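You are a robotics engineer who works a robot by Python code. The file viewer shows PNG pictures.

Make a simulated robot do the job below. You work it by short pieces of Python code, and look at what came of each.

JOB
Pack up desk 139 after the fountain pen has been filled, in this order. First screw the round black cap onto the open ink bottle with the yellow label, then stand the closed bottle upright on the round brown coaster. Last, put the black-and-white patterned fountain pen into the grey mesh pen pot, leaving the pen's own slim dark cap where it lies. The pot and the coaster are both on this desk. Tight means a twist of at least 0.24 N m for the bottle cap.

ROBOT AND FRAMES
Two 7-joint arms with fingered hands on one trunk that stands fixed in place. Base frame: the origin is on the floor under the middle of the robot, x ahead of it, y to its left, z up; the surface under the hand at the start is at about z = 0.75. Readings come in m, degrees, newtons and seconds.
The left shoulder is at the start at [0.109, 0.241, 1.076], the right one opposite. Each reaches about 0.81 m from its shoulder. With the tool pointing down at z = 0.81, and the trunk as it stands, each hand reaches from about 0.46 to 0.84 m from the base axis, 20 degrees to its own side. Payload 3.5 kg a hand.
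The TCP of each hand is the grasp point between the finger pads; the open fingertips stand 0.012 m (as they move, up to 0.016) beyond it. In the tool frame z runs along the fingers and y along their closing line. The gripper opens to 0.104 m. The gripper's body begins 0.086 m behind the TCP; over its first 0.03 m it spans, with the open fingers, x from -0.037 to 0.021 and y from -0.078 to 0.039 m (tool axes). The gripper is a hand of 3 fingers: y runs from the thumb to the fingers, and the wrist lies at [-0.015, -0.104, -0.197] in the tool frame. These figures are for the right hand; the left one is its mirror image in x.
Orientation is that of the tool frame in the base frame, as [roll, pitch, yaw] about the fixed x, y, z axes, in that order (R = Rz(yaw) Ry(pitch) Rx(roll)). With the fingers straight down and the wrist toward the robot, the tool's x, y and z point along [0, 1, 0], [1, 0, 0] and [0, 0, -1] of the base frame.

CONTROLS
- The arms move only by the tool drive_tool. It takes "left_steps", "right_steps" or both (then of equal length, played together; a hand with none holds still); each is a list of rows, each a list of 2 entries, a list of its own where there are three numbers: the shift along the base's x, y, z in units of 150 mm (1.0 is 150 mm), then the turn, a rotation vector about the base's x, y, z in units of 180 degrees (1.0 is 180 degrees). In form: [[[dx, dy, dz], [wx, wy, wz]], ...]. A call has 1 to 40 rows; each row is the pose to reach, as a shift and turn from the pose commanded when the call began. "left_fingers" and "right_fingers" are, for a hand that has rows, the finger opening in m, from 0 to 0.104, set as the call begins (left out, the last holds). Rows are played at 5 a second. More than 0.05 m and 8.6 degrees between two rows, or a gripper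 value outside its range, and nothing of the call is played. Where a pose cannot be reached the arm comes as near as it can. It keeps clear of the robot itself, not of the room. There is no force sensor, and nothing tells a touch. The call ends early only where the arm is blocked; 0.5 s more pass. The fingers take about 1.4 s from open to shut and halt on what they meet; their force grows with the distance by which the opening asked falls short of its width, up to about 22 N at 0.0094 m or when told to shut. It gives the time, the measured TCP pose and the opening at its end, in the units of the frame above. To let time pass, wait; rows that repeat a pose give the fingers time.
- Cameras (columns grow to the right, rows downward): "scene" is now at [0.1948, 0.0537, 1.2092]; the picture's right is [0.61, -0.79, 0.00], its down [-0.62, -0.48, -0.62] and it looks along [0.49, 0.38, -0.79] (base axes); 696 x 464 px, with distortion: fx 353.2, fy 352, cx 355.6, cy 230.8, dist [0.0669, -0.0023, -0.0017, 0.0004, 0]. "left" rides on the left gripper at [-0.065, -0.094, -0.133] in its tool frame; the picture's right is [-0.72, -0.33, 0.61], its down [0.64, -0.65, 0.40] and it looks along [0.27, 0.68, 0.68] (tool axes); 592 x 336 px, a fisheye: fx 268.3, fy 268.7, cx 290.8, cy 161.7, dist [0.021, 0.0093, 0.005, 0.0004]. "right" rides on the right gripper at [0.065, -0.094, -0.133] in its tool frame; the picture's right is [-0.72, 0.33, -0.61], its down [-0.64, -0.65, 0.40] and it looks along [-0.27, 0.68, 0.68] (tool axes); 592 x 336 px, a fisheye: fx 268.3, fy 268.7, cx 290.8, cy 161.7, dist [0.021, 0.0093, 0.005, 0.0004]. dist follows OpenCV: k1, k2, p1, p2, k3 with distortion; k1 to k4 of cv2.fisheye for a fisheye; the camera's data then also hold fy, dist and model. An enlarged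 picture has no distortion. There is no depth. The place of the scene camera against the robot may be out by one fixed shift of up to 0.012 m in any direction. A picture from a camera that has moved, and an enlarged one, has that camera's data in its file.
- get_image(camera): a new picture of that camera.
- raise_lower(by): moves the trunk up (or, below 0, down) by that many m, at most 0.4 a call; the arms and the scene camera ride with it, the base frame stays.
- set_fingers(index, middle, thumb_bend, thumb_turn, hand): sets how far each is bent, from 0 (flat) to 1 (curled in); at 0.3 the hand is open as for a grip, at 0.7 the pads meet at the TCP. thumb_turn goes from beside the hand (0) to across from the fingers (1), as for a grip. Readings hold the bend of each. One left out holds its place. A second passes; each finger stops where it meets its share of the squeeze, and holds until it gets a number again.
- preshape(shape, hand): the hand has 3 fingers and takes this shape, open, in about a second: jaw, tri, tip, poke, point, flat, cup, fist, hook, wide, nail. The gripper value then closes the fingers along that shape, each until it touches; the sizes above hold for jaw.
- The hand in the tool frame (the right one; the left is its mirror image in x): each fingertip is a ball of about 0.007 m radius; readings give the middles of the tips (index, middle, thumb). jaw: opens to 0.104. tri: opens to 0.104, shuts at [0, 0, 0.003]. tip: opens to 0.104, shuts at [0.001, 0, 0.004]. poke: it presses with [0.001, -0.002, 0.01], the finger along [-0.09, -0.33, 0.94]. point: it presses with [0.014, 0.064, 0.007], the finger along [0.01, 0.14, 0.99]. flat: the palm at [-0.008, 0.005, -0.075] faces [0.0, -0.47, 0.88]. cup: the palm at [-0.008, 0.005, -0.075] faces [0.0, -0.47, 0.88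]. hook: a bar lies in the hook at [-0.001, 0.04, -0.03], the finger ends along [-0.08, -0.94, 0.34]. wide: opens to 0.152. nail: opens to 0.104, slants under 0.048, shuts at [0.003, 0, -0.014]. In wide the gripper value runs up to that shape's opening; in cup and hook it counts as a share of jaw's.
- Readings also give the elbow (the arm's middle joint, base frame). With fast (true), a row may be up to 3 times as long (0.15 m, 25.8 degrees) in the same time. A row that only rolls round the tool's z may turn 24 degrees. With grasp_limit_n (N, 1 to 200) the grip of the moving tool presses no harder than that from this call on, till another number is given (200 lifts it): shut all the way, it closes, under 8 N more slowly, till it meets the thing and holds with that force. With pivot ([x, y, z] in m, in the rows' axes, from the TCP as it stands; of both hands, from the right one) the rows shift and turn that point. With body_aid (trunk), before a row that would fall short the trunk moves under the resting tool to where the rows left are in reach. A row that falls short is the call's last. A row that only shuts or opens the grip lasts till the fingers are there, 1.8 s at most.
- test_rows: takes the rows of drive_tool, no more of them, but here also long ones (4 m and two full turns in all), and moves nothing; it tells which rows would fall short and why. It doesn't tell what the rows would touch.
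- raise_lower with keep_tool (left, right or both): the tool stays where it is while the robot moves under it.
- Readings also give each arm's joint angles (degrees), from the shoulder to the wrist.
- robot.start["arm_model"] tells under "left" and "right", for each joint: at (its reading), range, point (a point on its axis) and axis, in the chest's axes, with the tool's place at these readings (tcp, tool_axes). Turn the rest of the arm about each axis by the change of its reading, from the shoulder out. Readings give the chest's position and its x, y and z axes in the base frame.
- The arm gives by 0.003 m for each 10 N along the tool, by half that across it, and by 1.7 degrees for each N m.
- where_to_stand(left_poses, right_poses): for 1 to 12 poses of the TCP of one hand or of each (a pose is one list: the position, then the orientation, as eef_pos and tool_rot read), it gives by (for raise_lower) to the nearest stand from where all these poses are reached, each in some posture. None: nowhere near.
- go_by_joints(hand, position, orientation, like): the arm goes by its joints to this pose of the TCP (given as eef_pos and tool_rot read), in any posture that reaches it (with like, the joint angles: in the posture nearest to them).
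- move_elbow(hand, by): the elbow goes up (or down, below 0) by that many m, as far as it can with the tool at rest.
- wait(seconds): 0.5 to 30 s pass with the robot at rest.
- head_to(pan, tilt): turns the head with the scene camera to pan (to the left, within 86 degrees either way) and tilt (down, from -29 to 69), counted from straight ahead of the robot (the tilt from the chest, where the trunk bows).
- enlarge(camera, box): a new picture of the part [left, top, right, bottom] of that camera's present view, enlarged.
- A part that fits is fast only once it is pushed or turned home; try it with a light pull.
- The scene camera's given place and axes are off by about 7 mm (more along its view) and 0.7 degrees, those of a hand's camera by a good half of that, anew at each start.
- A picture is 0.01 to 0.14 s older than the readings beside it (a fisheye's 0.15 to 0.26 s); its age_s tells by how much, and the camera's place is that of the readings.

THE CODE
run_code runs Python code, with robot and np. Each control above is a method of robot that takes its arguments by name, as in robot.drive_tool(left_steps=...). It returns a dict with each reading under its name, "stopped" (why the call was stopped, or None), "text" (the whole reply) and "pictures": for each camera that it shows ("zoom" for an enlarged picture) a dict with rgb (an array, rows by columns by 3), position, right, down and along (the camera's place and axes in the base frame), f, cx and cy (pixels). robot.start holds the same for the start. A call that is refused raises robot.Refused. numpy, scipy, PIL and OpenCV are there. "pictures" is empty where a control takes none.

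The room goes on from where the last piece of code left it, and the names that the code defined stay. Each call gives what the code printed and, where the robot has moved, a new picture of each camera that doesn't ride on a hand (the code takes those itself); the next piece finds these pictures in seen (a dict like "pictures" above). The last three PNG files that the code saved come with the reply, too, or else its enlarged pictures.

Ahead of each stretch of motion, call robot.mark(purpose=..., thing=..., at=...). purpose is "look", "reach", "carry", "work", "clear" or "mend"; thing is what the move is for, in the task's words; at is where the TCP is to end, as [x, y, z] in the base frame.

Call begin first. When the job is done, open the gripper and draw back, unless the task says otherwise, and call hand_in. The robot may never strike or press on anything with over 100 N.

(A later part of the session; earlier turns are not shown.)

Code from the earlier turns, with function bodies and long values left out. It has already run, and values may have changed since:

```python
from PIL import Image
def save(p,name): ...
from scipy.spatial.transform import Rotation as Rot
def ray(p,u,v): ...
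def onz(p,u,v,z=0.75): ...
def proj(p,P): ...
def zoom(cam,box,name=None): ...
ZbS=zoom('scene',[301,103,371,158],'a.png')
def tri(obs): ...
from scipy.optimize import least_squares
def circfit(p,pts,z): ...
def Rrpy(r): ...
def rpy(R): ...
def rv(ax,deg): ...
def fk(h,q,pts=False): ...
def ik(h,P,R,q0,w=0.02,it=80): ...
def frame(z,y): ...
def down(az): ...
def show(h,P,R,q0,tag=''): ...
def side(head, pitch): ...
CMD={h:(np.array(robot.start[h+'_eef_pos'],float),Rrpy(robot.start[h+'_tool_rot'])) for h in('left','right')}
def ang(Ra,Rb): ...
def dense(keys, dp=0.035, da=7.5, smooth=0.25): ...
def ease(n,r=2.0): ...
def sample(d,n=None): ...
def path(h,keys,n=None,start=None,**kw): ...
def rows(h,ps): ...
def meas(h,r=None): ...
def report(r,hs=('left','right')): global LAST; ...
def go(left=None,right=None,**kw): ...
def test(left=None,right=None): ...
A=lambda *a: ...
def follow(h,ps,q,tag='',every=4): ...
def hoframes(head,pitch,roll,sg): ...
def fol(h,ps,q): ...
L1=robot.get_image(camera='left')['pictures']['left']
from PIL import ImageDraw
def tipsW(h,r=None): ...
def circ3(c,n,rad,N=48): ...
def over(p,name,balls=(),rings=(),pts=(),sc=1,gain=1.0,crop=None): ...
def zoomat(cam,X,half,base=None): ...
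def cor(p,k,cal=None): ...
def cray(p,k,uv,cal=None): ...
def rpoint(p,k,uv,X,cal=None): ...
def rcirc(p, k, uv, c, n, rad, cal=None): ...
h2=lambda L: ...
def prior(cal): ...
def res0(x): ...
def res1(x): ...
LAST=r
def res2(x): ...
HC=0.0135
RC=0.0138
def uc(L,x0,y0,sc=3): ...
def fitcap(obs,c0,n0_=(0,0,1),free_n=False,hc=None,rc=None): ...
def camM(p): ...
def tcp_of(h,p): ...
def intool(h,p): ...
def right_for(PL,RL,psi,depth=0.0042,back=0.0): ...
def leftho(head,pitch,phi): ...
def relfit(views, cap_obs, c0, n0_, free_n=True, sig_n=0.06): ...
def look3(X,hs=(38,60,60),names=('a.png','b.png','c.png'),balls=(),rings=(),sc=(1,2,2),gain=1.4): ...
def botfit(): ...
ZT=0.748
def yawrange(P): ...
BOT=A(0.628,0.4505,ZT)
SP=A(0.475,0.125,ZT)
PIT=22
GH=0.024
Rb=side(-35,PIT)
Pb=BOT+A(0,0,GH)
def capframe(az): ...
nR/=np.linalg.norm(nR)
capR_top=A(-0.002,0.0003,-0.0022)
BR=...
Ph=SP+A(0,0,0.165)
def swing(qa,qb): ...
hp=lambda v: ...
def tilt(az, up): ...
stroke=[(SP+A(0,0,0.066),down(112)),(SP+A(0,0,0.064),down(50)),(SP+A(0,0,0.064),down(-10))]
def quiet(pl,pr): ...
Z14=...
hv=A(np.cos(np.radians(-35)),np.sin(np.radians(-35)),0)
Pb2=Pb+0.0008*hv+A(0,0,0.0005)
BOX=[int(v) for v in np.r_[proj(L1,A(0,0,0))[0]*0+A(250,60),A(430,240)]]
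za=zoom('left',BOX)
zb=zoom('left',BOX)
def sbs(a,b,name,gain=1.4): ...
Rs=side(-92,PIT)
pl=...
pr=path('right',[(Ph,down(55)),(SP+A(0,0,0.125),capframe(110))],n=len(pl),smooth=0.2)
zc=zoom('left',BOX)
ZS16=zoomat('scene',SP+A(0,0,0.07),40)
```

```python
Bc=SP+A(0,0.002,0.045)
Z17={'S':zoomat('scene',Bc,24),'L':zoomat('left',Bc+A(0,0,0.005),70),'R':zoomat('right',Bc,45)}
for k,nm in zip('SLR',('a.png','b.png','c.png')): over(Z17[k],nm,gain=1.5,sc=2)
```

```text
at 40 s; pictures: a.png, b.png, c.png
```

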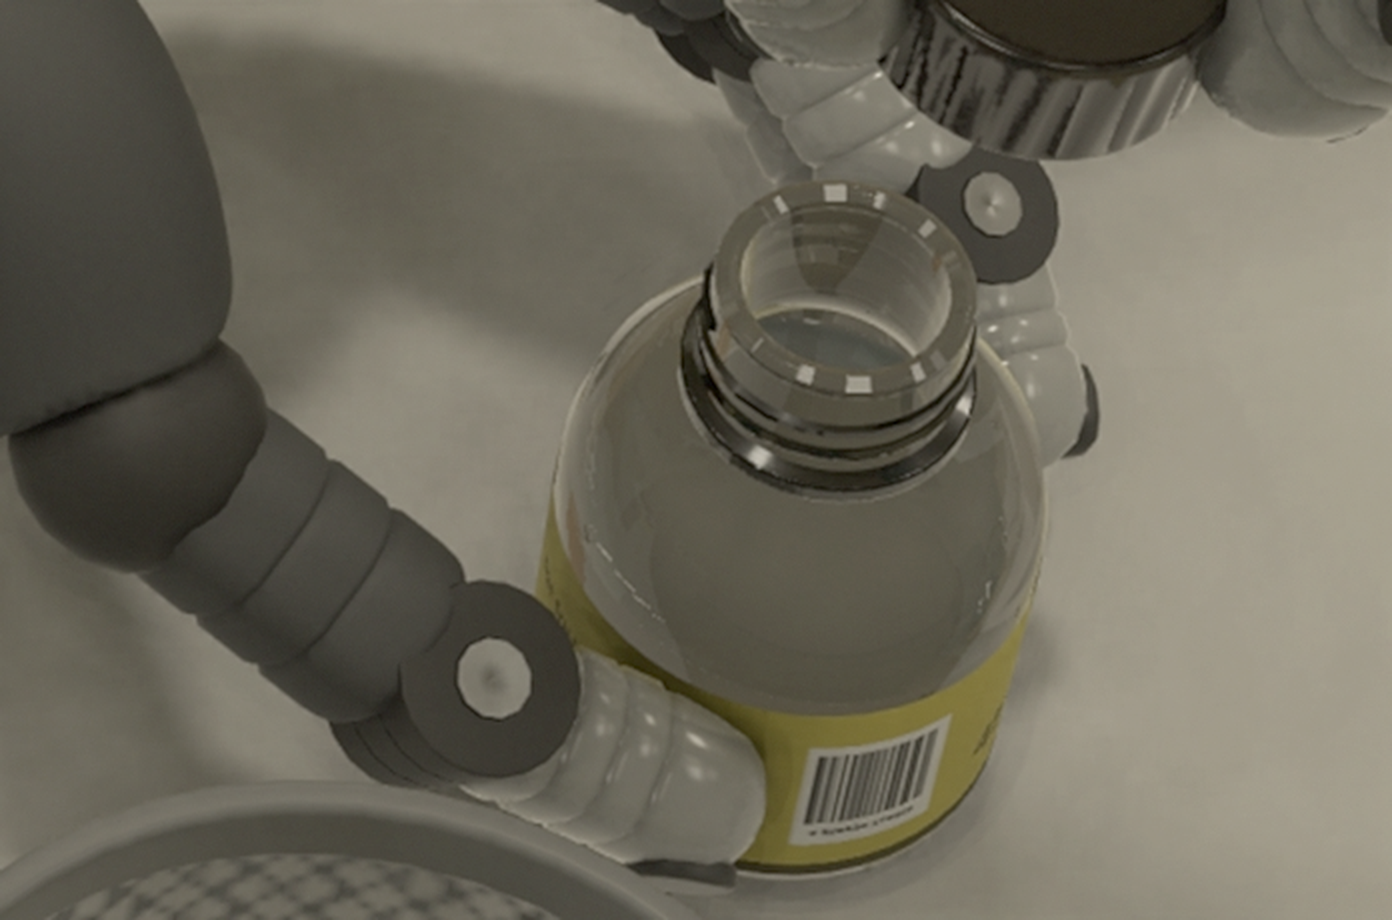

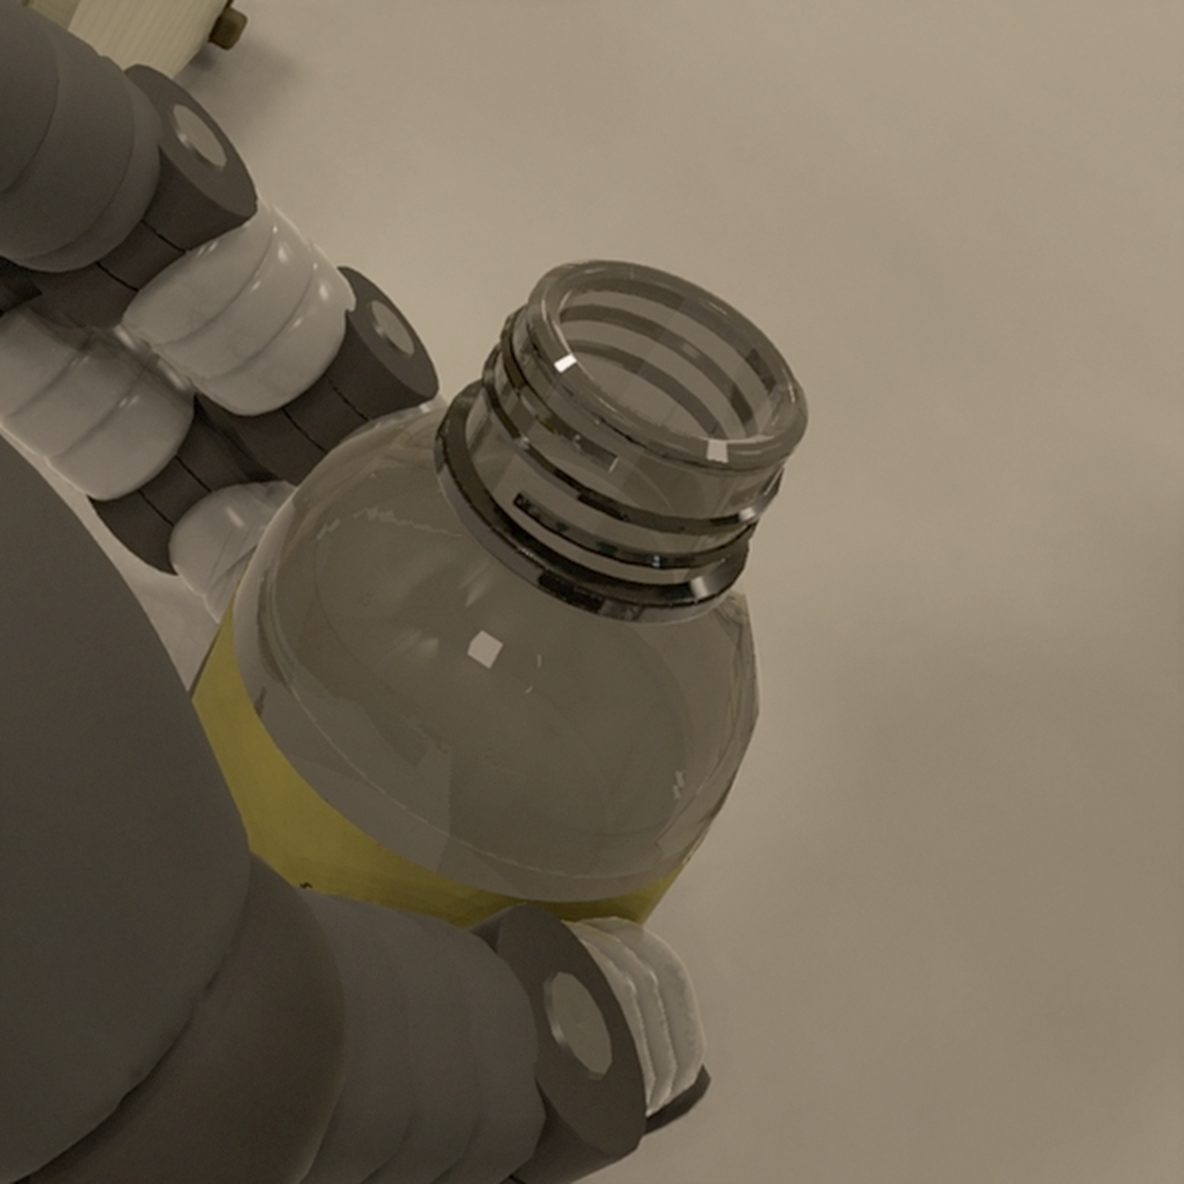

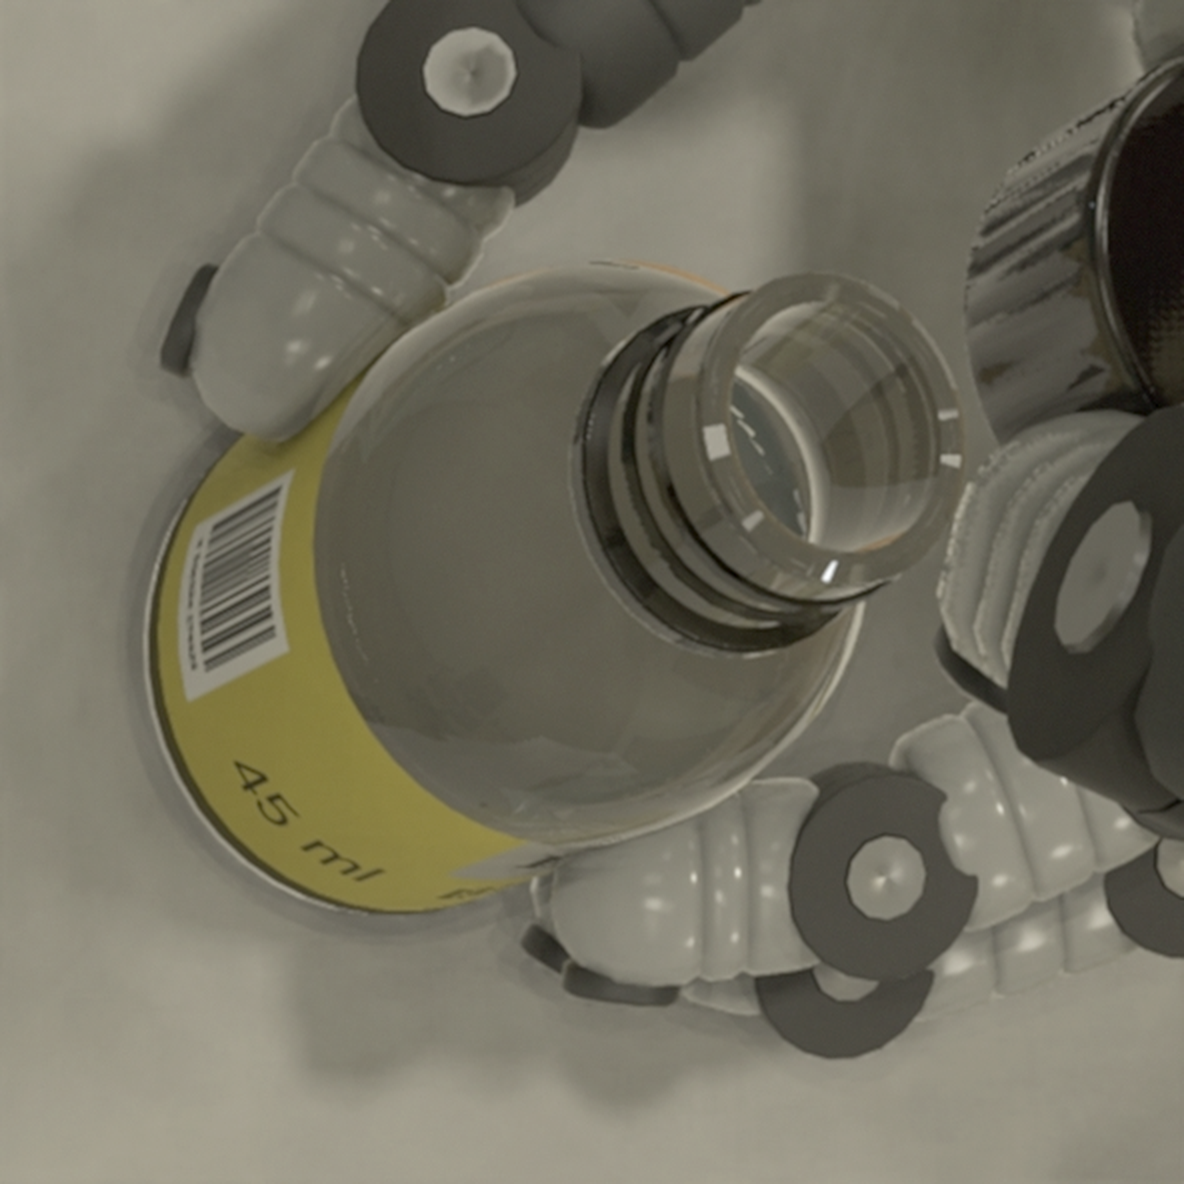

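```python
V0=[(Z14['L'],'L',dict(m=h2([(635,262),(650,238),(690,236),(750,258),(800,300),(828,355),(815,381),(770,384),(710,358),(660,312)]),t=h2([(390,485),(400,540),(440,600),(500,655),(570,692),(640,704),(700,692)]),c=h2([(552,365),(580,415),(640,465),(705,494),(750,492)]))),
    (Z14['S'],'S',dict(m=h2([(694,225),(720,185),(783,167),(845,185),(872,225),(845,265),(783,282),(720,265)]),t=h2([(622,478),(660,518),(720,546),(790,555),(860,543),(915,515),(945,478)]))),
    (ZbS,'S',dict(m=[(288,103),(300,83),(335,74),(370,83),(385,104),(370,124),(335,132),(300,122)],t=h2([(510,510),(560,553),(620,573),(680,578),(750,571),(810,548),(860,508)]),b=h2([(525,690),(570,732),(630,754),(690,758),(750,751),(810,727),(855,688)])))]
V1=[(Z17['S'],'S',dict(m=h2([(714,270),(735,215),(780,186),(835,180),(900,196),(955,240),(976,300),(958,358),(905,390),(845,395),(775,372),(728,325)]),t=h2([(553,510),(570,575),(620,645),(700,692),(780,713),(850,715),(920,698),(985,660),(1028,605)]),b=h2([(745,862),(800,866),(860,858),(915,838),(960,803),(990,762)]),c=h2([(680,360),(700,425),(760,478),(840,499),(910,487),(960,445)]))),
    (Z17['L'],'L',dict(m=h2([(529,305),(548,272),(595,259),(660,268),(730,303),(785,358),(807,415),(790,455),(735,470),(660,455),(590,415),(543,360)]),t=h2([(233,615),(240,675),(270,745),(330,808),(400,855),(490,891),(570,903),(630,897),(675,875)]),c=h2([(435,450),(455,510),(510,565),(580,607),(650,623),(710,612),(742,575)]))),
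    (Z17['R'],'R',dict(m=h2([(697,400),(712,335),(755,288),(815,273),(880,292),(935,350),(963,435),(950,515),(905,570),(850,588),(790,570),(735,520),(705,460)]),t=h2([(350,395),(325,455),(313,540),(323,630),(360,715),(420,785),(500,832)]),b=h2([(185,510),(165,570),(157,650),(172,730),(215,810),(280,872),(350,903),(420,911)]),c=h2([(610,355),(578,420),(572,500),(600,575),(660,635),(735,656),(800,643)])))]
def bres(V,base,n,sh,shifts):
    out=[]
    for (p_,k,o),d in zip(V,shifts):
        out.append(d/0.0015)
        for key,uv in o.items():
            h,rr=sh[key]; out.append(rcirc(p_,k,uv,base+d+h*n,n,rr)/0.0003)
    return out
def unit(a): return a/np.linalg.norm(a)
def shape(x): return dict(m=(x[0],x[1]),t=(x[2],x[3]),b=(x[4],x[3]),c=(x[5],x[6]))
def f(x):
    sh=shape(x)
    return np.concatenate(bres(V0,A(x[7],x[8],ZT),A(0,0,1),sh,x[14:23].reshape(3,3))+bres(V1,x[9:12],unit(A(x[12],x[13],1)),sh,x[23:32].reshape(3,3)))
s=least_squares(f,np.r_[0.066,0.011,0.031,0.021,0.006,0.054,0.0125,0.628,0.4505,SP+A(0,0,0.008),0,0.09,np.zeros(18)],x_scale=0.003,max_nfev=25)
BSH=shape(s.x); print(BSH,s.cost); Bb=s.x[9:12]; Bn=unit(A(s.x[12],s.x[13],1)); print('base',Bb,'axis',Bn,np.degrees(np.arccos(Bn[2])),s.x[14:].reshape(-1,3))
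def fitbot(V,b0,n0_=(0,0,1),sig=0.1):
    def f(x): return np.concatenate(bres(V,x[:3],unit(A(x[3],x[4],1)),BSH,x[5:].reshape(-1,3))+[(x[3:5]-np.array(n0_)[:2])/sig])
    s=least_squares(f,np.r_[b0,n0_[0],n0_[1],np.zeros(3*len(V))],x_scale=0.003,max_nfev=25); return s.x[:3],unit(A(s.x[3],s.x[4],1)),round(s.cost,1),s.x[5:].reshape(-1,3)
for v in V1: print(v[1],fitbot([v],Bb,Bn)[:3])
```

```text
{'m': (np.float64(0.0679617718397617), np.float64(0.010958729506311446)), 't': (np.float64(0.033874622530825654), np.float64(0.021301111109490924)), 'b': (np.float64(0.0088216542624366), np.float64(0.021301111109490924)), 'c': (np.float64(0.05450935203808028), np.float64(0.012552099244546998))} 32.55193129862428
base [0.4731 0.126  0.7523] axis [0.0045 0.0871 0.9962] 5.003206910481422 [[-0.0006  0.0008 -0.0004]
 [ 0.0003 -0.0005  0.0005]
 [ 0.0003 -0.0003 -0.0001]
 [ 0.0014 -0.0009  0.001 ]
 [-0.0014  0.0003  0.0011]
 [ 0.      0.0007 -0.0021]]
S (array([0.4755, 0.1249, 0.7515]), array([0.0064, 0.095 , 0.9955]), np.float64(6.2))
L (array([0.4725, 0.1259, 0.754 ]), array([-0.0161,  0.1025,  0.9946]), np.float64(2.3))
R (array([0.4729, 0.1267, 0.7513]), array([0.0066, 0.0741, 0.9972]), np.float64(1.2))
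at 40 s; pictures: none, as the robot has not moved
```

```python
Pl,Rl=CMD['left']; Rx=rv([1,0,0],5.3); piv=A(0.4738,0.126,0.7548)
Pl2=piv+Rx@(Pl-piv)+A(0,0,-0.0075); Rl2=Rx@Rl; print(Pl2)
def cap_pose(xy,zrim,az):
    R=capframe(az); return A(xy[0],xy[1],zrim)-R@(capR_top+HC*nR),R
pl=path('left',[(Pl2,Rl2)],n=5); pr=path('right',[cap_pose((0.4738,0.126),0.827,112)],n=5)
print(quiet(pl,pr+[]))
r=go(left=pl,right=pr)
R18=LAST
Mc=A(0.4738,0.126,0.812)
Z18={'S':zoomat('scene',Mc+A(0,0,-0.005),30),'L':zoomat('left',Mc,75),'R':zoomat('right',Mc+A(0,0,-0.008),60)}
for k,nm in zip('SLR',('a.png','b.png','c.png')): over(Z18[k],nm,gain=1.5,sc=2)
```

```text
[0.475  0.1227 0.7723]
every row is in reach
t 41.6 stopped None
left [0.4754 0.1234 0.7718] [-179.6, 62.9, 88.3] dev [ 0.0004  0.0007 -0.0005] [-0.2   0.   -0.06] w 0.0346 elbow [0.1017, 0.3099, 0.8844] 
   q [8.4, 13.9, -2.2, 89.1, 77.6, -52.5, -1.6] tips [[-0.0057, 0.0217, 0.0037], [0.0109, 0.0235, 0.0036], [0.0001, -0.0273, 0.0031]] [0.59, 0.57, 0.55, 1.0]
right [0.4726 0.1259 0.8399] [179.2, 0.9, -158.2] dev [0.0005 0.0009 0.0016] [-0.26  0.04 -0.19] w 0.0209 elbow [0.3602, -0.1888, 1.0965] 
   q [83.2, -4.6, -94.6, 52.9, 114.2, -57.7, -66.6] tips [[0.007, 0.0149, 0.0043], [-0.0098, 0.0163, 0.0048], [0.001, -0.0194, 0.0025]] [0.63, 0.64, 0.61, 1.0]
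at 42 s; pictures: scene, a.png, b.png, c.png
```

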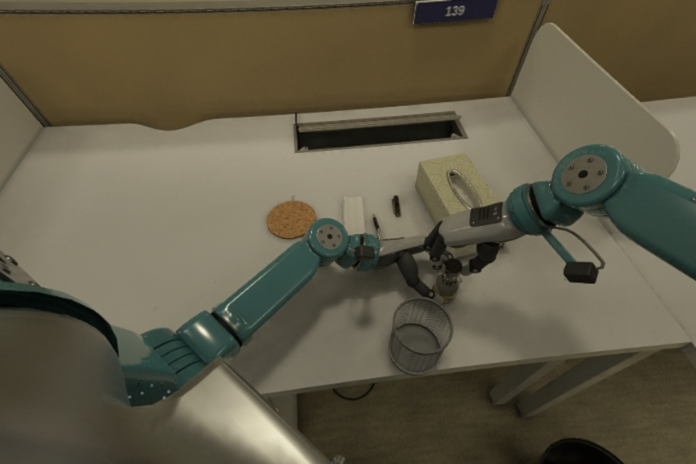

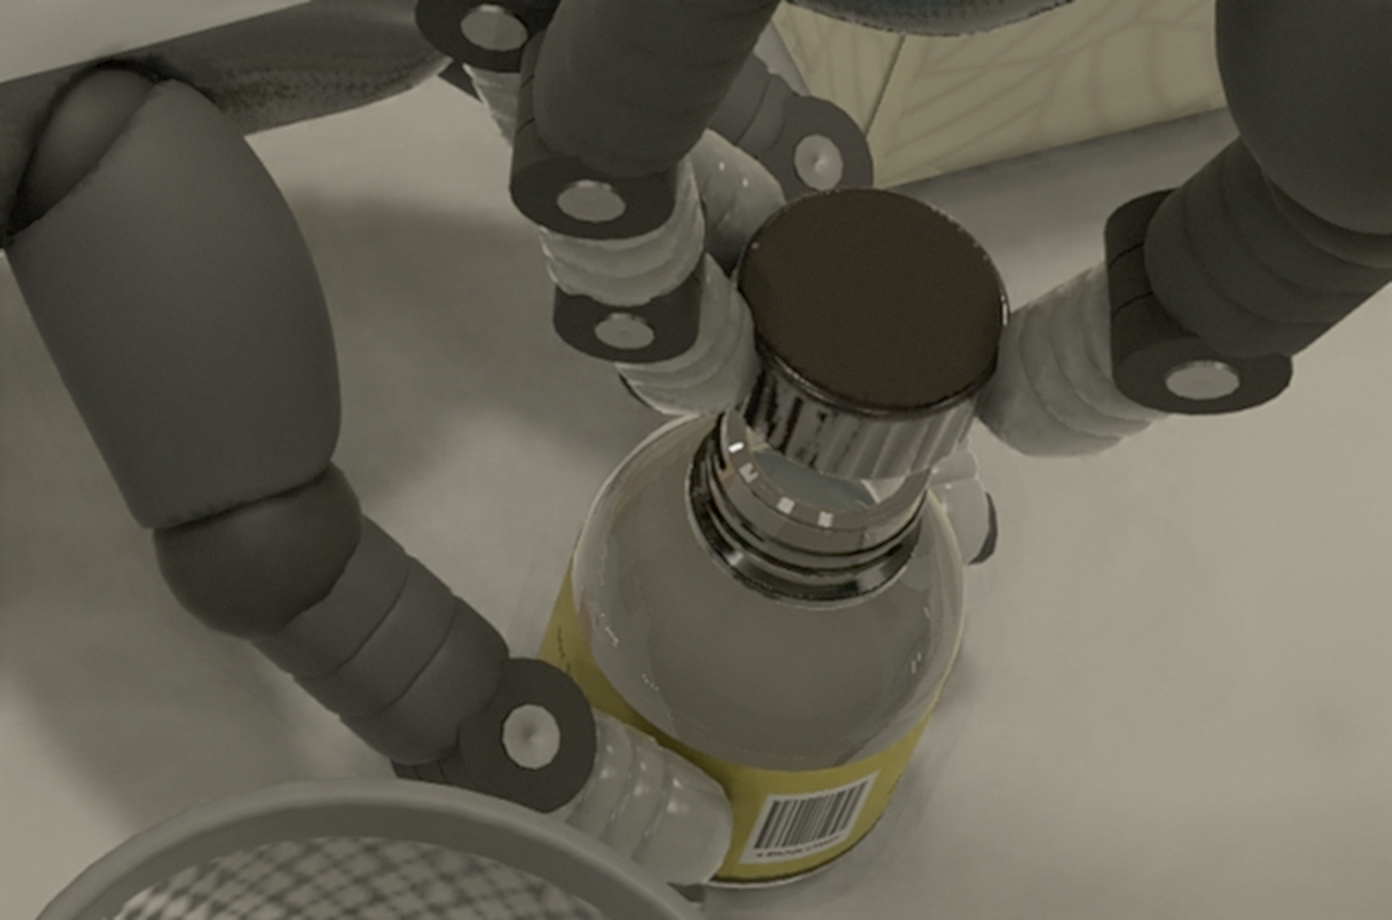

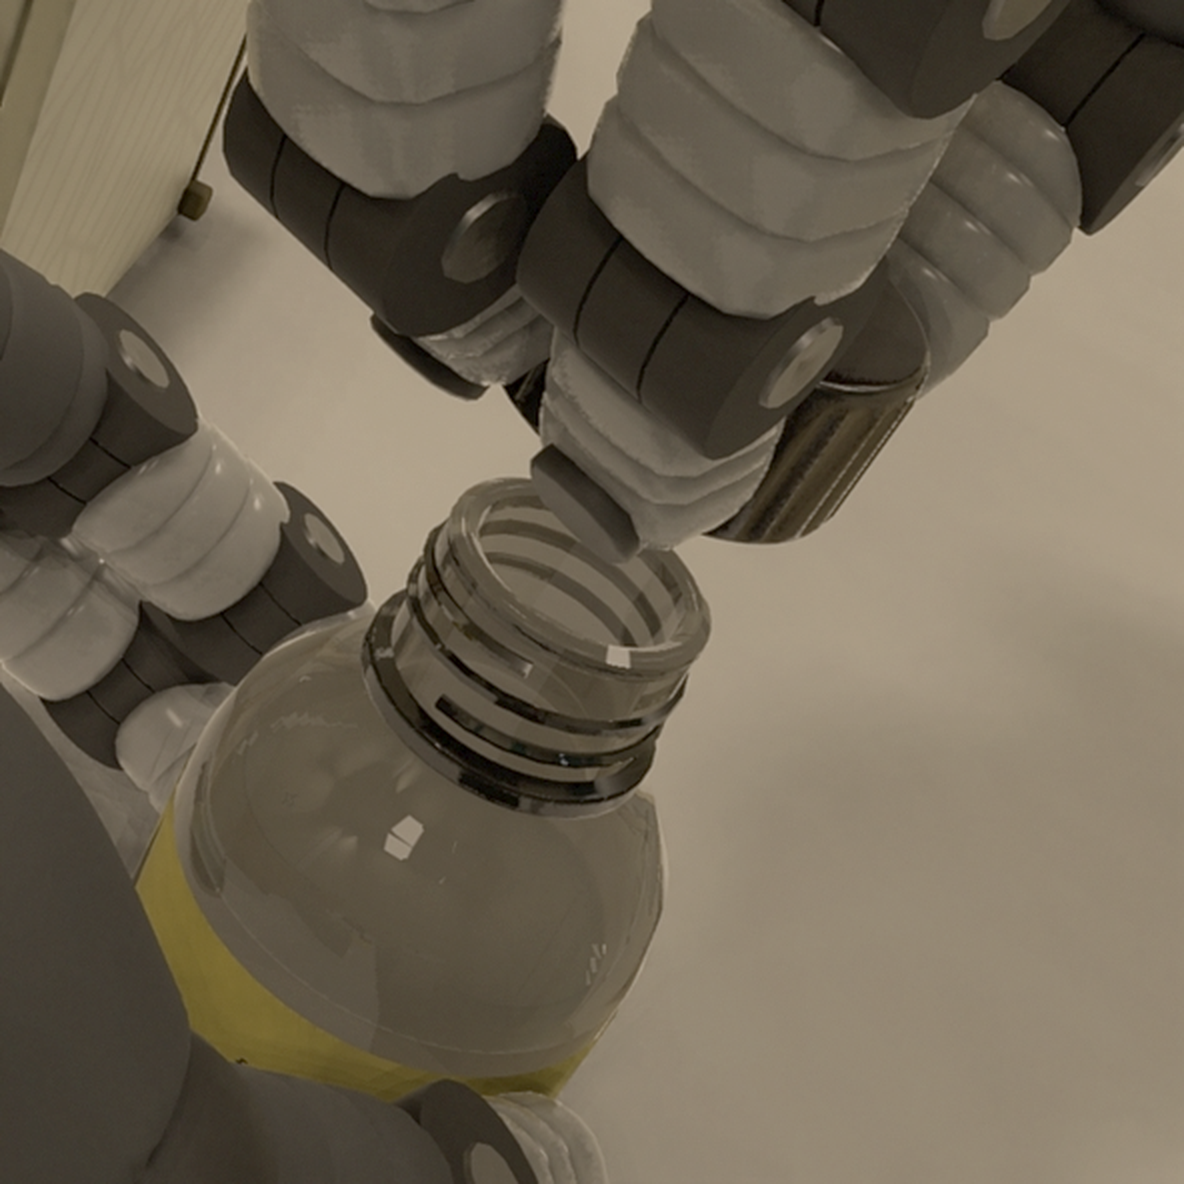

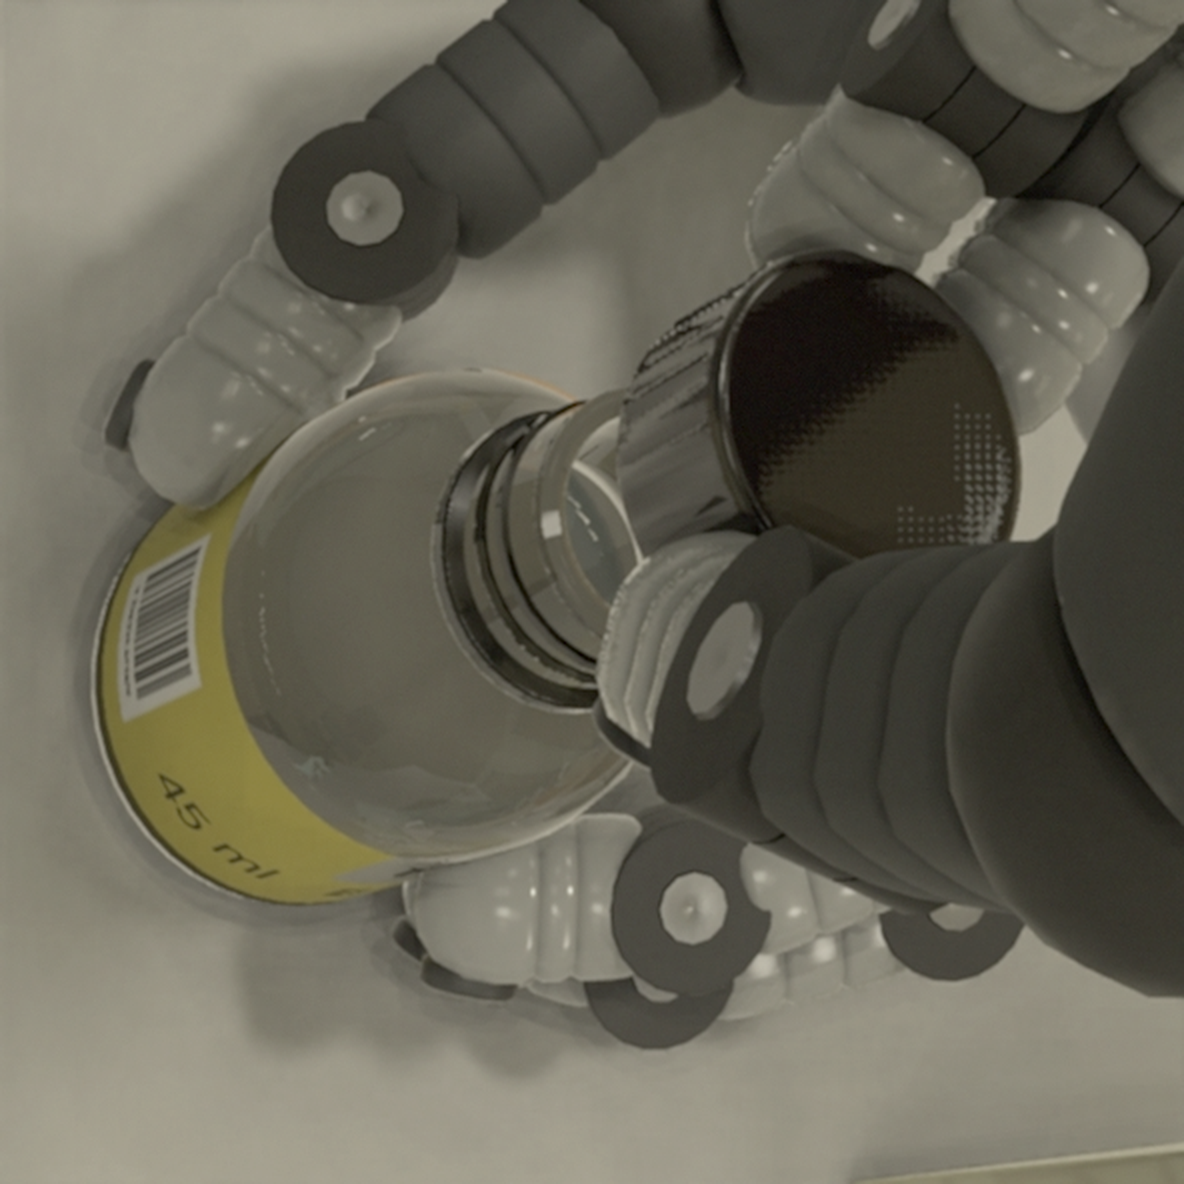

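```python
def joint(V,CO,b0,c0,sigb=0.05,sigc=0.05):
    # V: bottle obs per view; CO: (rim,top) per view. returns bottle base/axis, cap top centre, cap up axis
    def f(x):
        sh=x[10:].reshape(-1,3); nb=unit(A(x[3],x[4],1)); nc=unit(A(x[8],x[9],1))
        out=bres(V,x[:3],nb,BSH,sh)+[x[3:5]/sigb,x[8:10]/sigc]
        for (p_,k,_),(rim,top),d in zip(V,CO,sh):
            if len(rim): out.append(rcirc(p_,k,rim,x[5:8]+d-HC*nc,nc,RC)/0.0003)
            if len(top): out.append(rcirc(p_,k,top,x[5:8]+d-0.0007*nc,nc,RC)/0.0003)
        return np.concatenate(out)
    s=least_squares(f,np.r_[b0,0,0,c0,0,0,np.zeros(3*len(V))],x_scale=0.003,max_nfev=25); x=s.x
    nb=unit(A(x[3],x[4],1)); nc=unit(A(x[8],x[9],1)); mouth=x[:3]+BSH['m'][0]*nb; rim=x[5:8]-HC*nc
    print('cost %.1f'%s.cost,'base',x[:3],'nb',nb,'mouth',mouth,'\n cap top',x[5:8],'nc',nc,'rim',rim,'rim-mouth',rim-mouth,'\n shifts',x[10:].reshape(-1,3).round(4).tolist())
    return x[:3],nb,x[5:8],nc
V18=[(Z18['S'],'S',dict(m=h2([(722,425),(735,470),(775,510),(825,528),(875,521),(915,492)]),t=h2([(572,575),(585,635),(625,695),(690,745),(760,768),(820,771),(875,758),(920,728)]),b=h2([(715,877),(770,878),(820,866),(860,840)]),c=h2([(686,480),(705,545),(760,592),(820,608),(875,595),(910,560)]))),
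 (Z18['L'],'L',dict(m=h2([(448,520),(468,490),(510,477),(690,570),(710,625),(692,658),(640,671),(570,657),(505,620),(460,570)]),t=h2([(175,800),(180,860),(210,930),(270,995),(340,1042),(420,1072),(490,1079),(550,1068),(590,1045)]),c=h2([(362,655),(380,710),(430,760),(500,803),(565,820),(620,807),(652,770)]))),
 (Z18['R'],'R',dict(m=h2([(545,500),(555,445),(585,405),(548,560),(575,620)]),t=h2([(262,470),(235,530),(222,610),(232,695),(265,765),(320,820),(385,855)]),b=h2([(130,560),(108,615),(100,690),(115,760),(155,825),(215,875),(280,900),(330,900)]),c=h2([(470,450),(440,505),(436,575),(460,640),(510,693),(570,715)])))]
CO18=[(h2([(745,418),(775,450),(820,472),(870,479),(920,470),(955,448)]),h2([(735,285),(750,240),(790,203),(850,187),(915,200),(970,238),(1003,290),(1005,345),(975,395),(920,418),(860,416),(800,390),(755,345)])),
 (h2([(506,390),(525,418),(715,538),(770,544),(810,536)]),h2([(928,340),(925,380),(895,398),(850,398)])),
 (h2([(645,358),(622,410),(617,470),(630,525)]),h2([(785,260),(830,250),(885,265),(945,303),(995,365),(1020,445),(1015,525),(715,380),(722,450),(750,515)]))]
Bb,Bn,Ct,Cn=joint(V18,CO18,A(0.4738,0.126,0.748),A(0.4738,0.126,0.841))
Pr,Rr=meas('right'); print('cap in tool',Rr.T@(Ct-Pr),Rr.T@-Cn)
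for i in range(3): joint([V18[i]],[CO18[i]],Bb,Ct) if i!=1 else None
```

```text
cost 43.2 base [0.4742 0.1257 0.7432] nb [0.0073 0.0091 0.9999] mouth [0.4747 0.1263 0.8112] 
 cap top [0.4741 0.127  0.8398] nc [-0.0449 -0.0057  0.999 ] rim [0.4747 0.1271 0.8263] rim-mouth [0.     0.0008 0.0151] 
 shifts [[0.0036, -0.0005, -0.0016], [-0.0023, -0.0011, 0.0035], [-0.0013, 0.0016, -0.002]]
cap in tool [-0.0018  0.0004  0.0001] [-0.0281 -0.0253  0.9993]
cost 6.6 base [0.4784 0.1246 0.7411] nb [0.006  0.019  0.9998] mouth [0.4788 0.1259 0.809 ] 
 cap top [0.4801 0.1271 0.8344] nc [-0.041  -0.0031  0.9992] rim [0.4807 0.1271 0.8209] rim-mouth [0.0018 0.0012 0.0118] 
 shifts [[0.0, 0.0, -0.0]]
cost 4.3 base [0.4725 0.1268 0.7437] nb [ 0.0058 -0.0049  1.    ] mouth [0.4729 0.1264 0.8116] 
 cap top [0.4729 0.1268 0.8398] nc [-0.044  0.01   0.999] rim [0.4735 0.1266 0.8263] rim-mouth [0.0007 0.0002 0.0147] 
 shifts [[-0.0, -0.0, -0.0]]
at 42 s; pictures: none, as the robot has not moved
```

```python
robot.mark(purpose='carry',thing='round black cap onto the ink bottle',at=[0.473,0.125,0.818])
Pc,Rc=CMD['right']; rimc=Pc+Rr@Rr.T@(Ct-HC*Cn-Pr)
ax=np.cross(Cn,A(0.003,0.004,1)); Rfix=Rot.from_rotvec(ax).as_matrix(); print(np.degrees(ax))
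Pn=rimc+Rfix@(Pc-rimc)+A(-0.0004,-0.0005,-0.0135); Rn=Rfix@Rc
pl=path('left',[(CMD['left'][0]+A(0,0,-0.0008),CMD['left'][1])],n=4)
r=go(left=pl,right=path('right',[(Pn,Rn)],n=4))
R19=LAST
Z19={'S':zoomat('scene',Mc+A(0,0,-0.01),27),'L':zoomat('left',Mc+A(0,0,-0.005),70),'R':zoomat('right',Mc+A(0,0,-0.014),62)}
for k,nm in zip('SLR',('a.png','b.png','c.png')): over(Z19[k],nm,gain=1.6,sc=2)
```

```text
[-0.556   2.7443 -0.0093]
t 42.7 stopped None
left [0.4753 0.1236 0.7715] [-179.6, 62.9, 88.3] dev [0.0003 0.0009 0.    ] [-0.2   0.   -0.06] w 0.0346 elbow [0.1017, 0.3099, 0.8844] 
   q [8.4, 13.9, -2.2, 89.0, 77.7, -52.5, -1.7] tips [[-0.0057, 0.0217, 0.0037], [0.0109, 0.0235, 0.0036], [0.0001, -0.0273, 0.0031]] [0.59, 0.57, 0.55, 1.0]
right [0.4745 0.1242 0.826 ] [178.6, -1.8, -158.4] dev [ 0.0022 -0.0005  0.0011] [-0.16  0.02 -0.38] w 0.0209 elbow [0.3564, -0.1738, 1.0865] 
   q [80.9, -7.5, -93.3, 45.2, 115.8, -61.1, -70.7] tips [[0.007, 0.0149, 0.0043], [-0.0098, 0.0163, 0.0048], [0.001, -0.0194, 0.0025]] [0.63, 0.64, 0.61, 1.0]
at 43 s; pictures: scene, a.png, b.png, c.png
```

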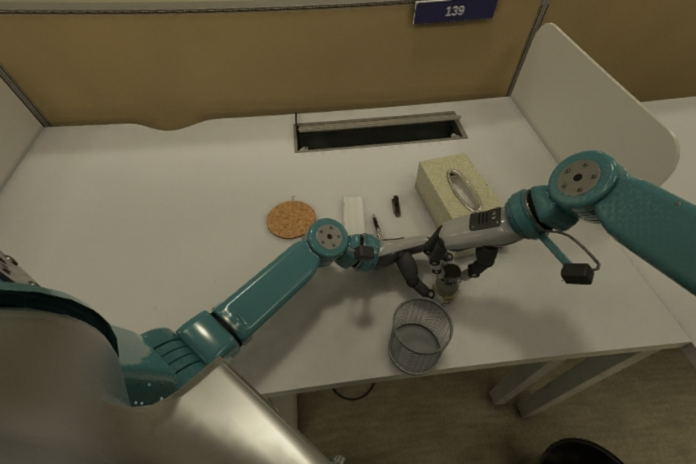

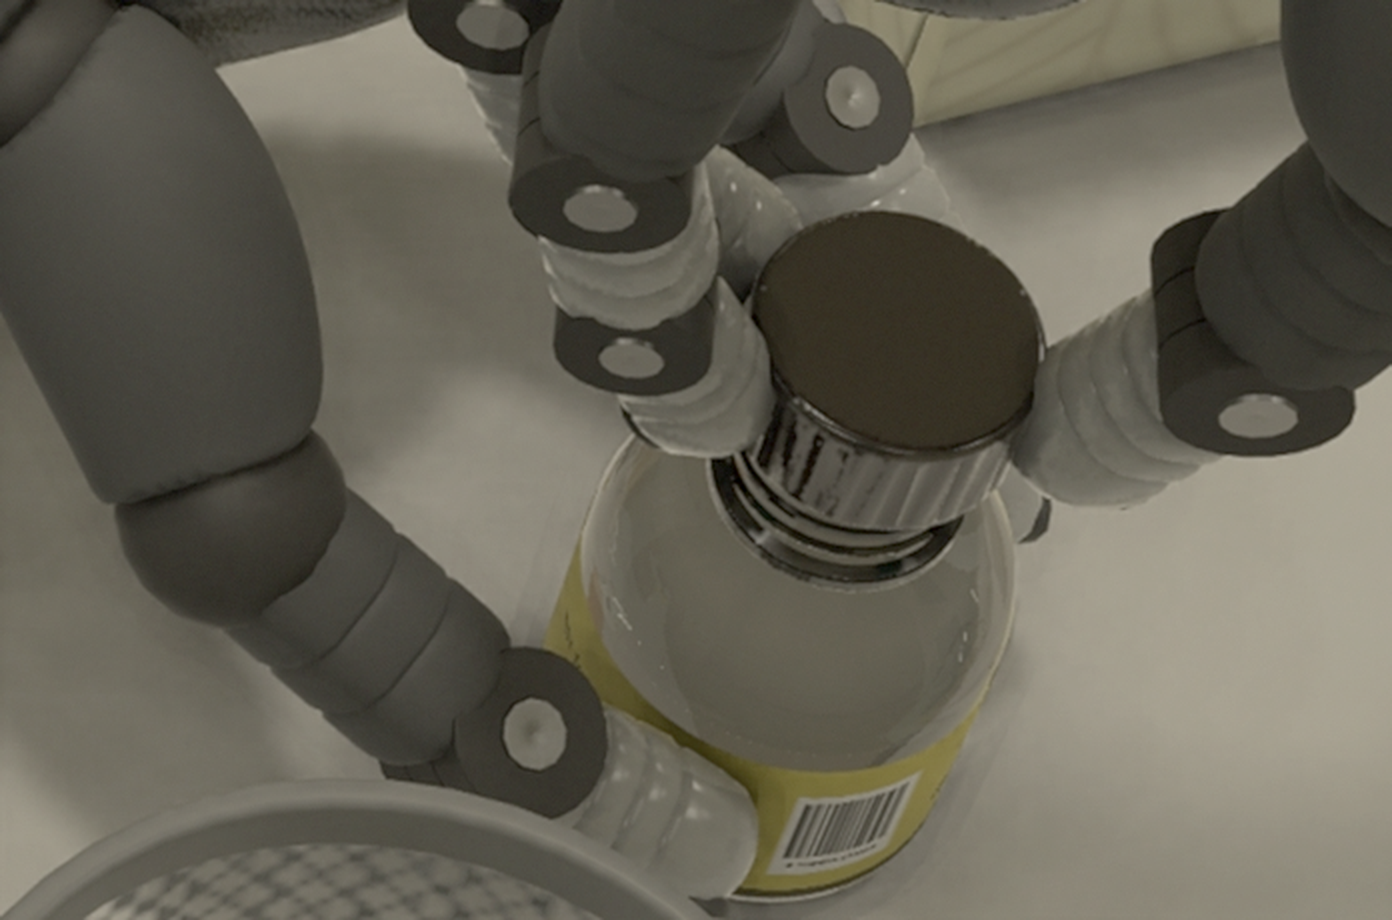

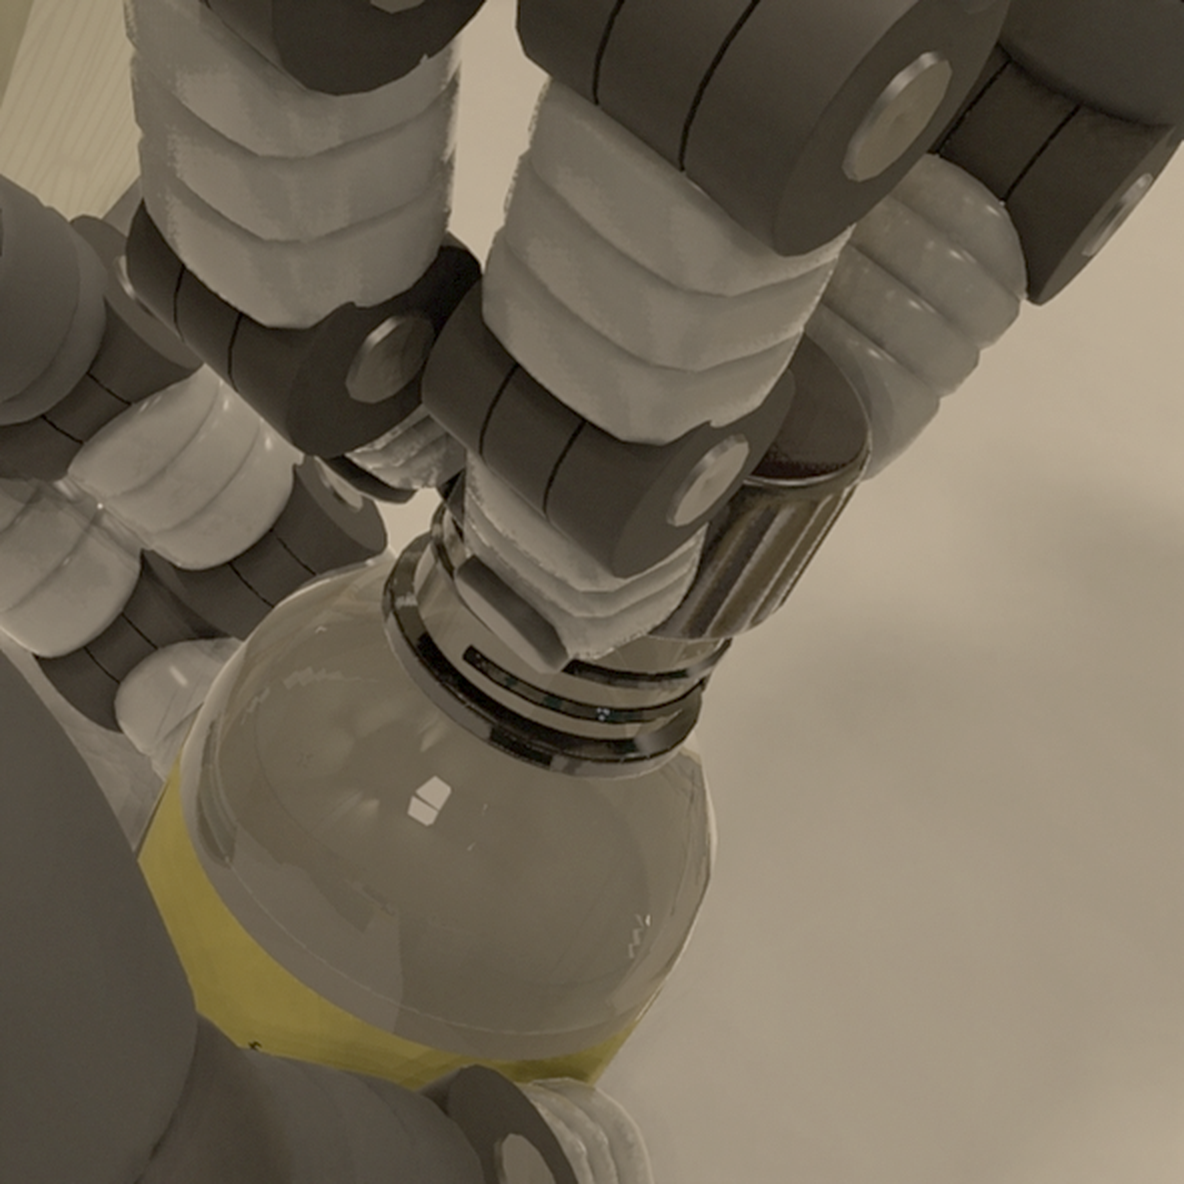

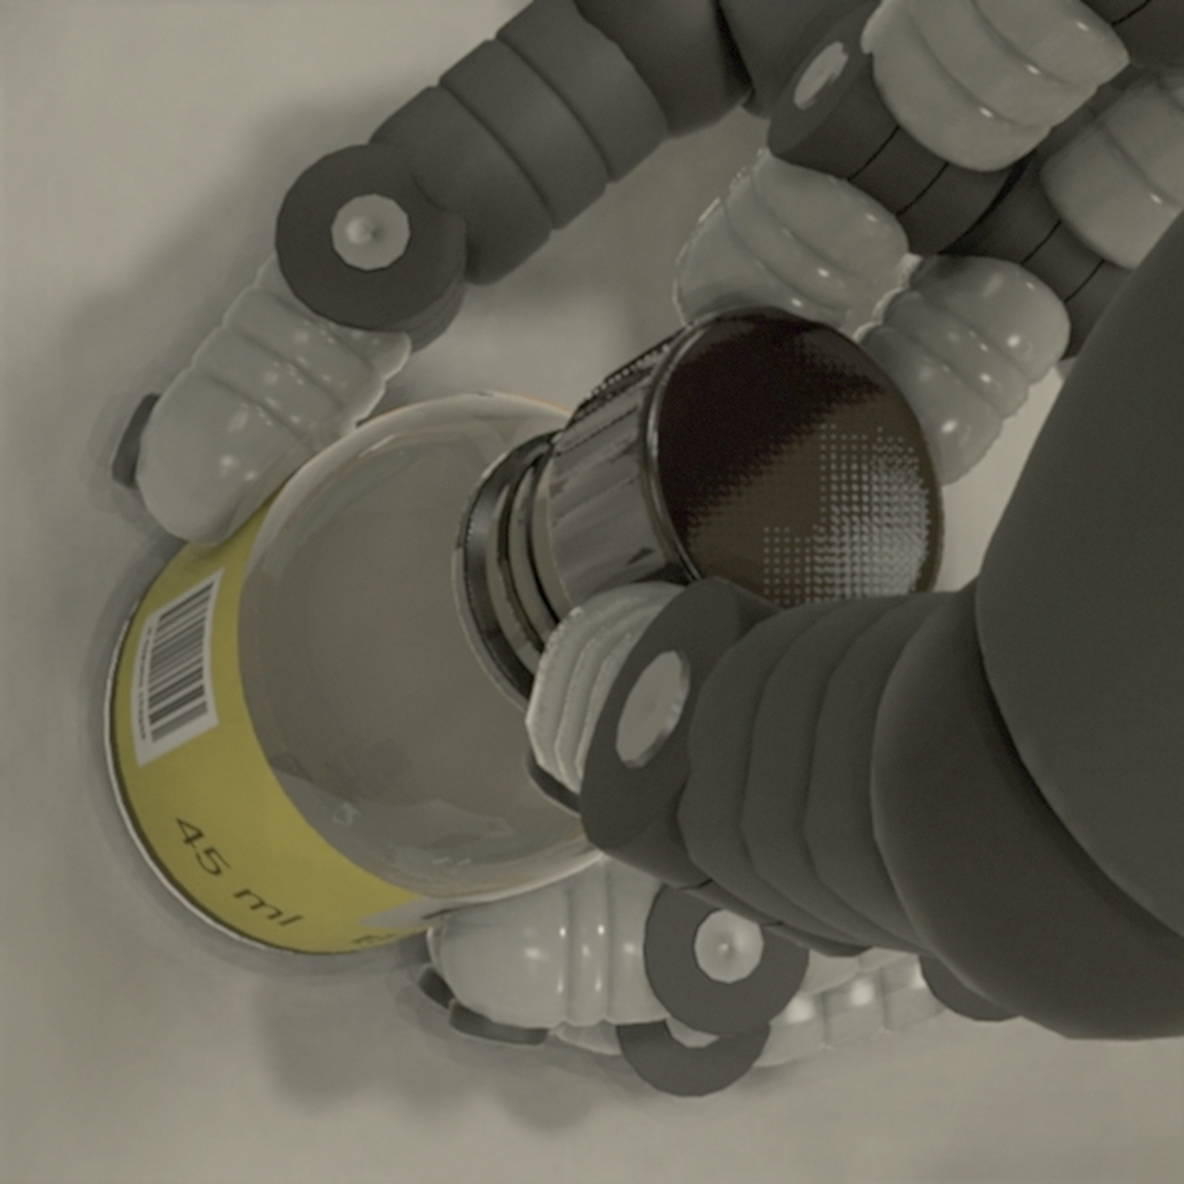

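```python
V19=[(Z19['S'],'S',dict(t=h2([(581,545),(592,610),(635,680),(705,735),(780,765),(850,772),(915,757),(965,718)]),b=h2([(735,890),(790,892),(845,878),(890,850)]),c=h2([(707,460),(730,520),(790,572),(855,591),(910,578),(950,545)]))),
 (Z19['L'],'L',dict(t=h2([(181,765),(187,830),(215,900),(280,970),(360,1020),(440,1052),(520,1061),(580,1050),(630,1022)]),c=h2([(382,600),(400,660),(455,715),(530,760),(600,777),(660,764),(695,725)]))),
 (Z19['R'],'R',dict(t=h2([(275,495),(248,560),(237,640),(248,725),(285,800),(345,858),(410,893)]),b=h2([(140,600),(120,660),(112,730),(128,805),(170,872),(235,925),(305,951),(360,949)]),c=h2([(490,470),(460,525),(453,595),(478,660),(520,705)])))]
CO19=[(h2([(748,462),(780,495),(830,520),(890,531),(945,522),(985,500)]),h2([(748,310),(768,262),(815,224),(875,210),(945,224),(1005,265),(1042,322),(1043,380),(1010,432),(950,455),(890,453),(825,428),(775,378)])),
 (h2([(445,503),(660,637),(705,639),(750,630)]),h2([(868,415),(868,455),(845,482),(800,495)])),
 (h2([(578,415),(555,460),(548,520),(560,580)]),h2([(715,315),(760,306),(815,320),(872,358),(920,418),(944,500),(938,575),(645,435),(652,505),(680,568)]))]
Bb,Bn,Ct,Cn=joint(V19,CO19,Bb,Ct-A(0,0,0.0135))
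for i in (0,2): joint([V19[i]],[CO19[i]],Bb,Ct)
```

```text
cost 41.6 base [0.4742 0.1245 0.7453] nb [ 0.0148 -0.0103  0.9998] mouth [0.4752 0.1238 0.8132] 
 cap top [0.4757 0.1244 0.8268] nc [0.0254 0.0247 0.9994] rim [0.4754 0.124  0.8133] rim-mouth [0.0002 0.0002 0.0001] 
 shifts [[0.0025, 0.0011, -0.0024], [-0.0015, 0.0006, 0.0004], [-0.001, -0.0017, 0.002]]
cost 7.3 base [0.4812 0.1263 0.7339] nb [ 0.0366 -0.0011  0.9993] mouth [0.4837 0.1262 0.8019] 
 cap top [0.4759 0.1249 0.8276] nc [0.0402 0.0121 0.9991] rim [0.4753 0.1247 0.8142] rim-mouth [-0.0083 -0.0015  0.0123] 
 shifts [[0.0, 0.0, -0.0]]
cost 3.0 base [0.4736 0.1245 0.7423] nb [0.0118 0.0067 0.9999] mouth [0.4744 0.125  0.8102] 
 cap top [0.4749 0.1252 0.826 ] nc [-0.0063  0.0143  0.9999] rim [0.475  0.125  0.8125] rim-mouth [0.0006 0.0001 0.0023] 
 shifts [[0.0, 0.0, -0.0]]
at 43 s; pictures: none, as the robot has not moved
```

```python
Pc,Rc=CMD['right']
r=go(right=path('right',[(Pc+A(-0.0003,-0.0002,-0.006),Rc)],n=3))
R20=LAST
def snap(tag=None,hs=(27,70,62),sc=2,dz=0):
    Z={'S':zoomat('scene',Mc+A(0,0,-0.01+dz),hs[0]),'L':zoomat('left',Mc+A(0,0,-0.005+dz),hs[1]),'R':zoomat('right',Mc+A(0,0,-0.014+dz),hs[2])}
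    for k,nm in zip('SLR',('a.png','b.png','c.png')): over(Z[k],nm,gain=1.6,sc=sc)
    return Z
Z20=snap()
```

```text
t 43.6 stopped None
right [0.4727 0.1255 0.8206] [178.6, -1.8, -158.3] dev [0.0007 0.001  0.0017] [-0.16  0.02 -0.28] w 0.0208 elbow [0.3501, -0.1731, 1.0853] 
   q [80.2, -8.1, -93.2, 43.9, 115.6, -61.1, -71.5] tips [[0.007, 0.0149, 0.0043], [-0.01, 0.0154, 0.003], [0.001, -0.0194, 0.0025]] [0.63, 0.64, 0.61, 1.0]
at 44 s; pictures: scene, a.png, b.png, c.png
```

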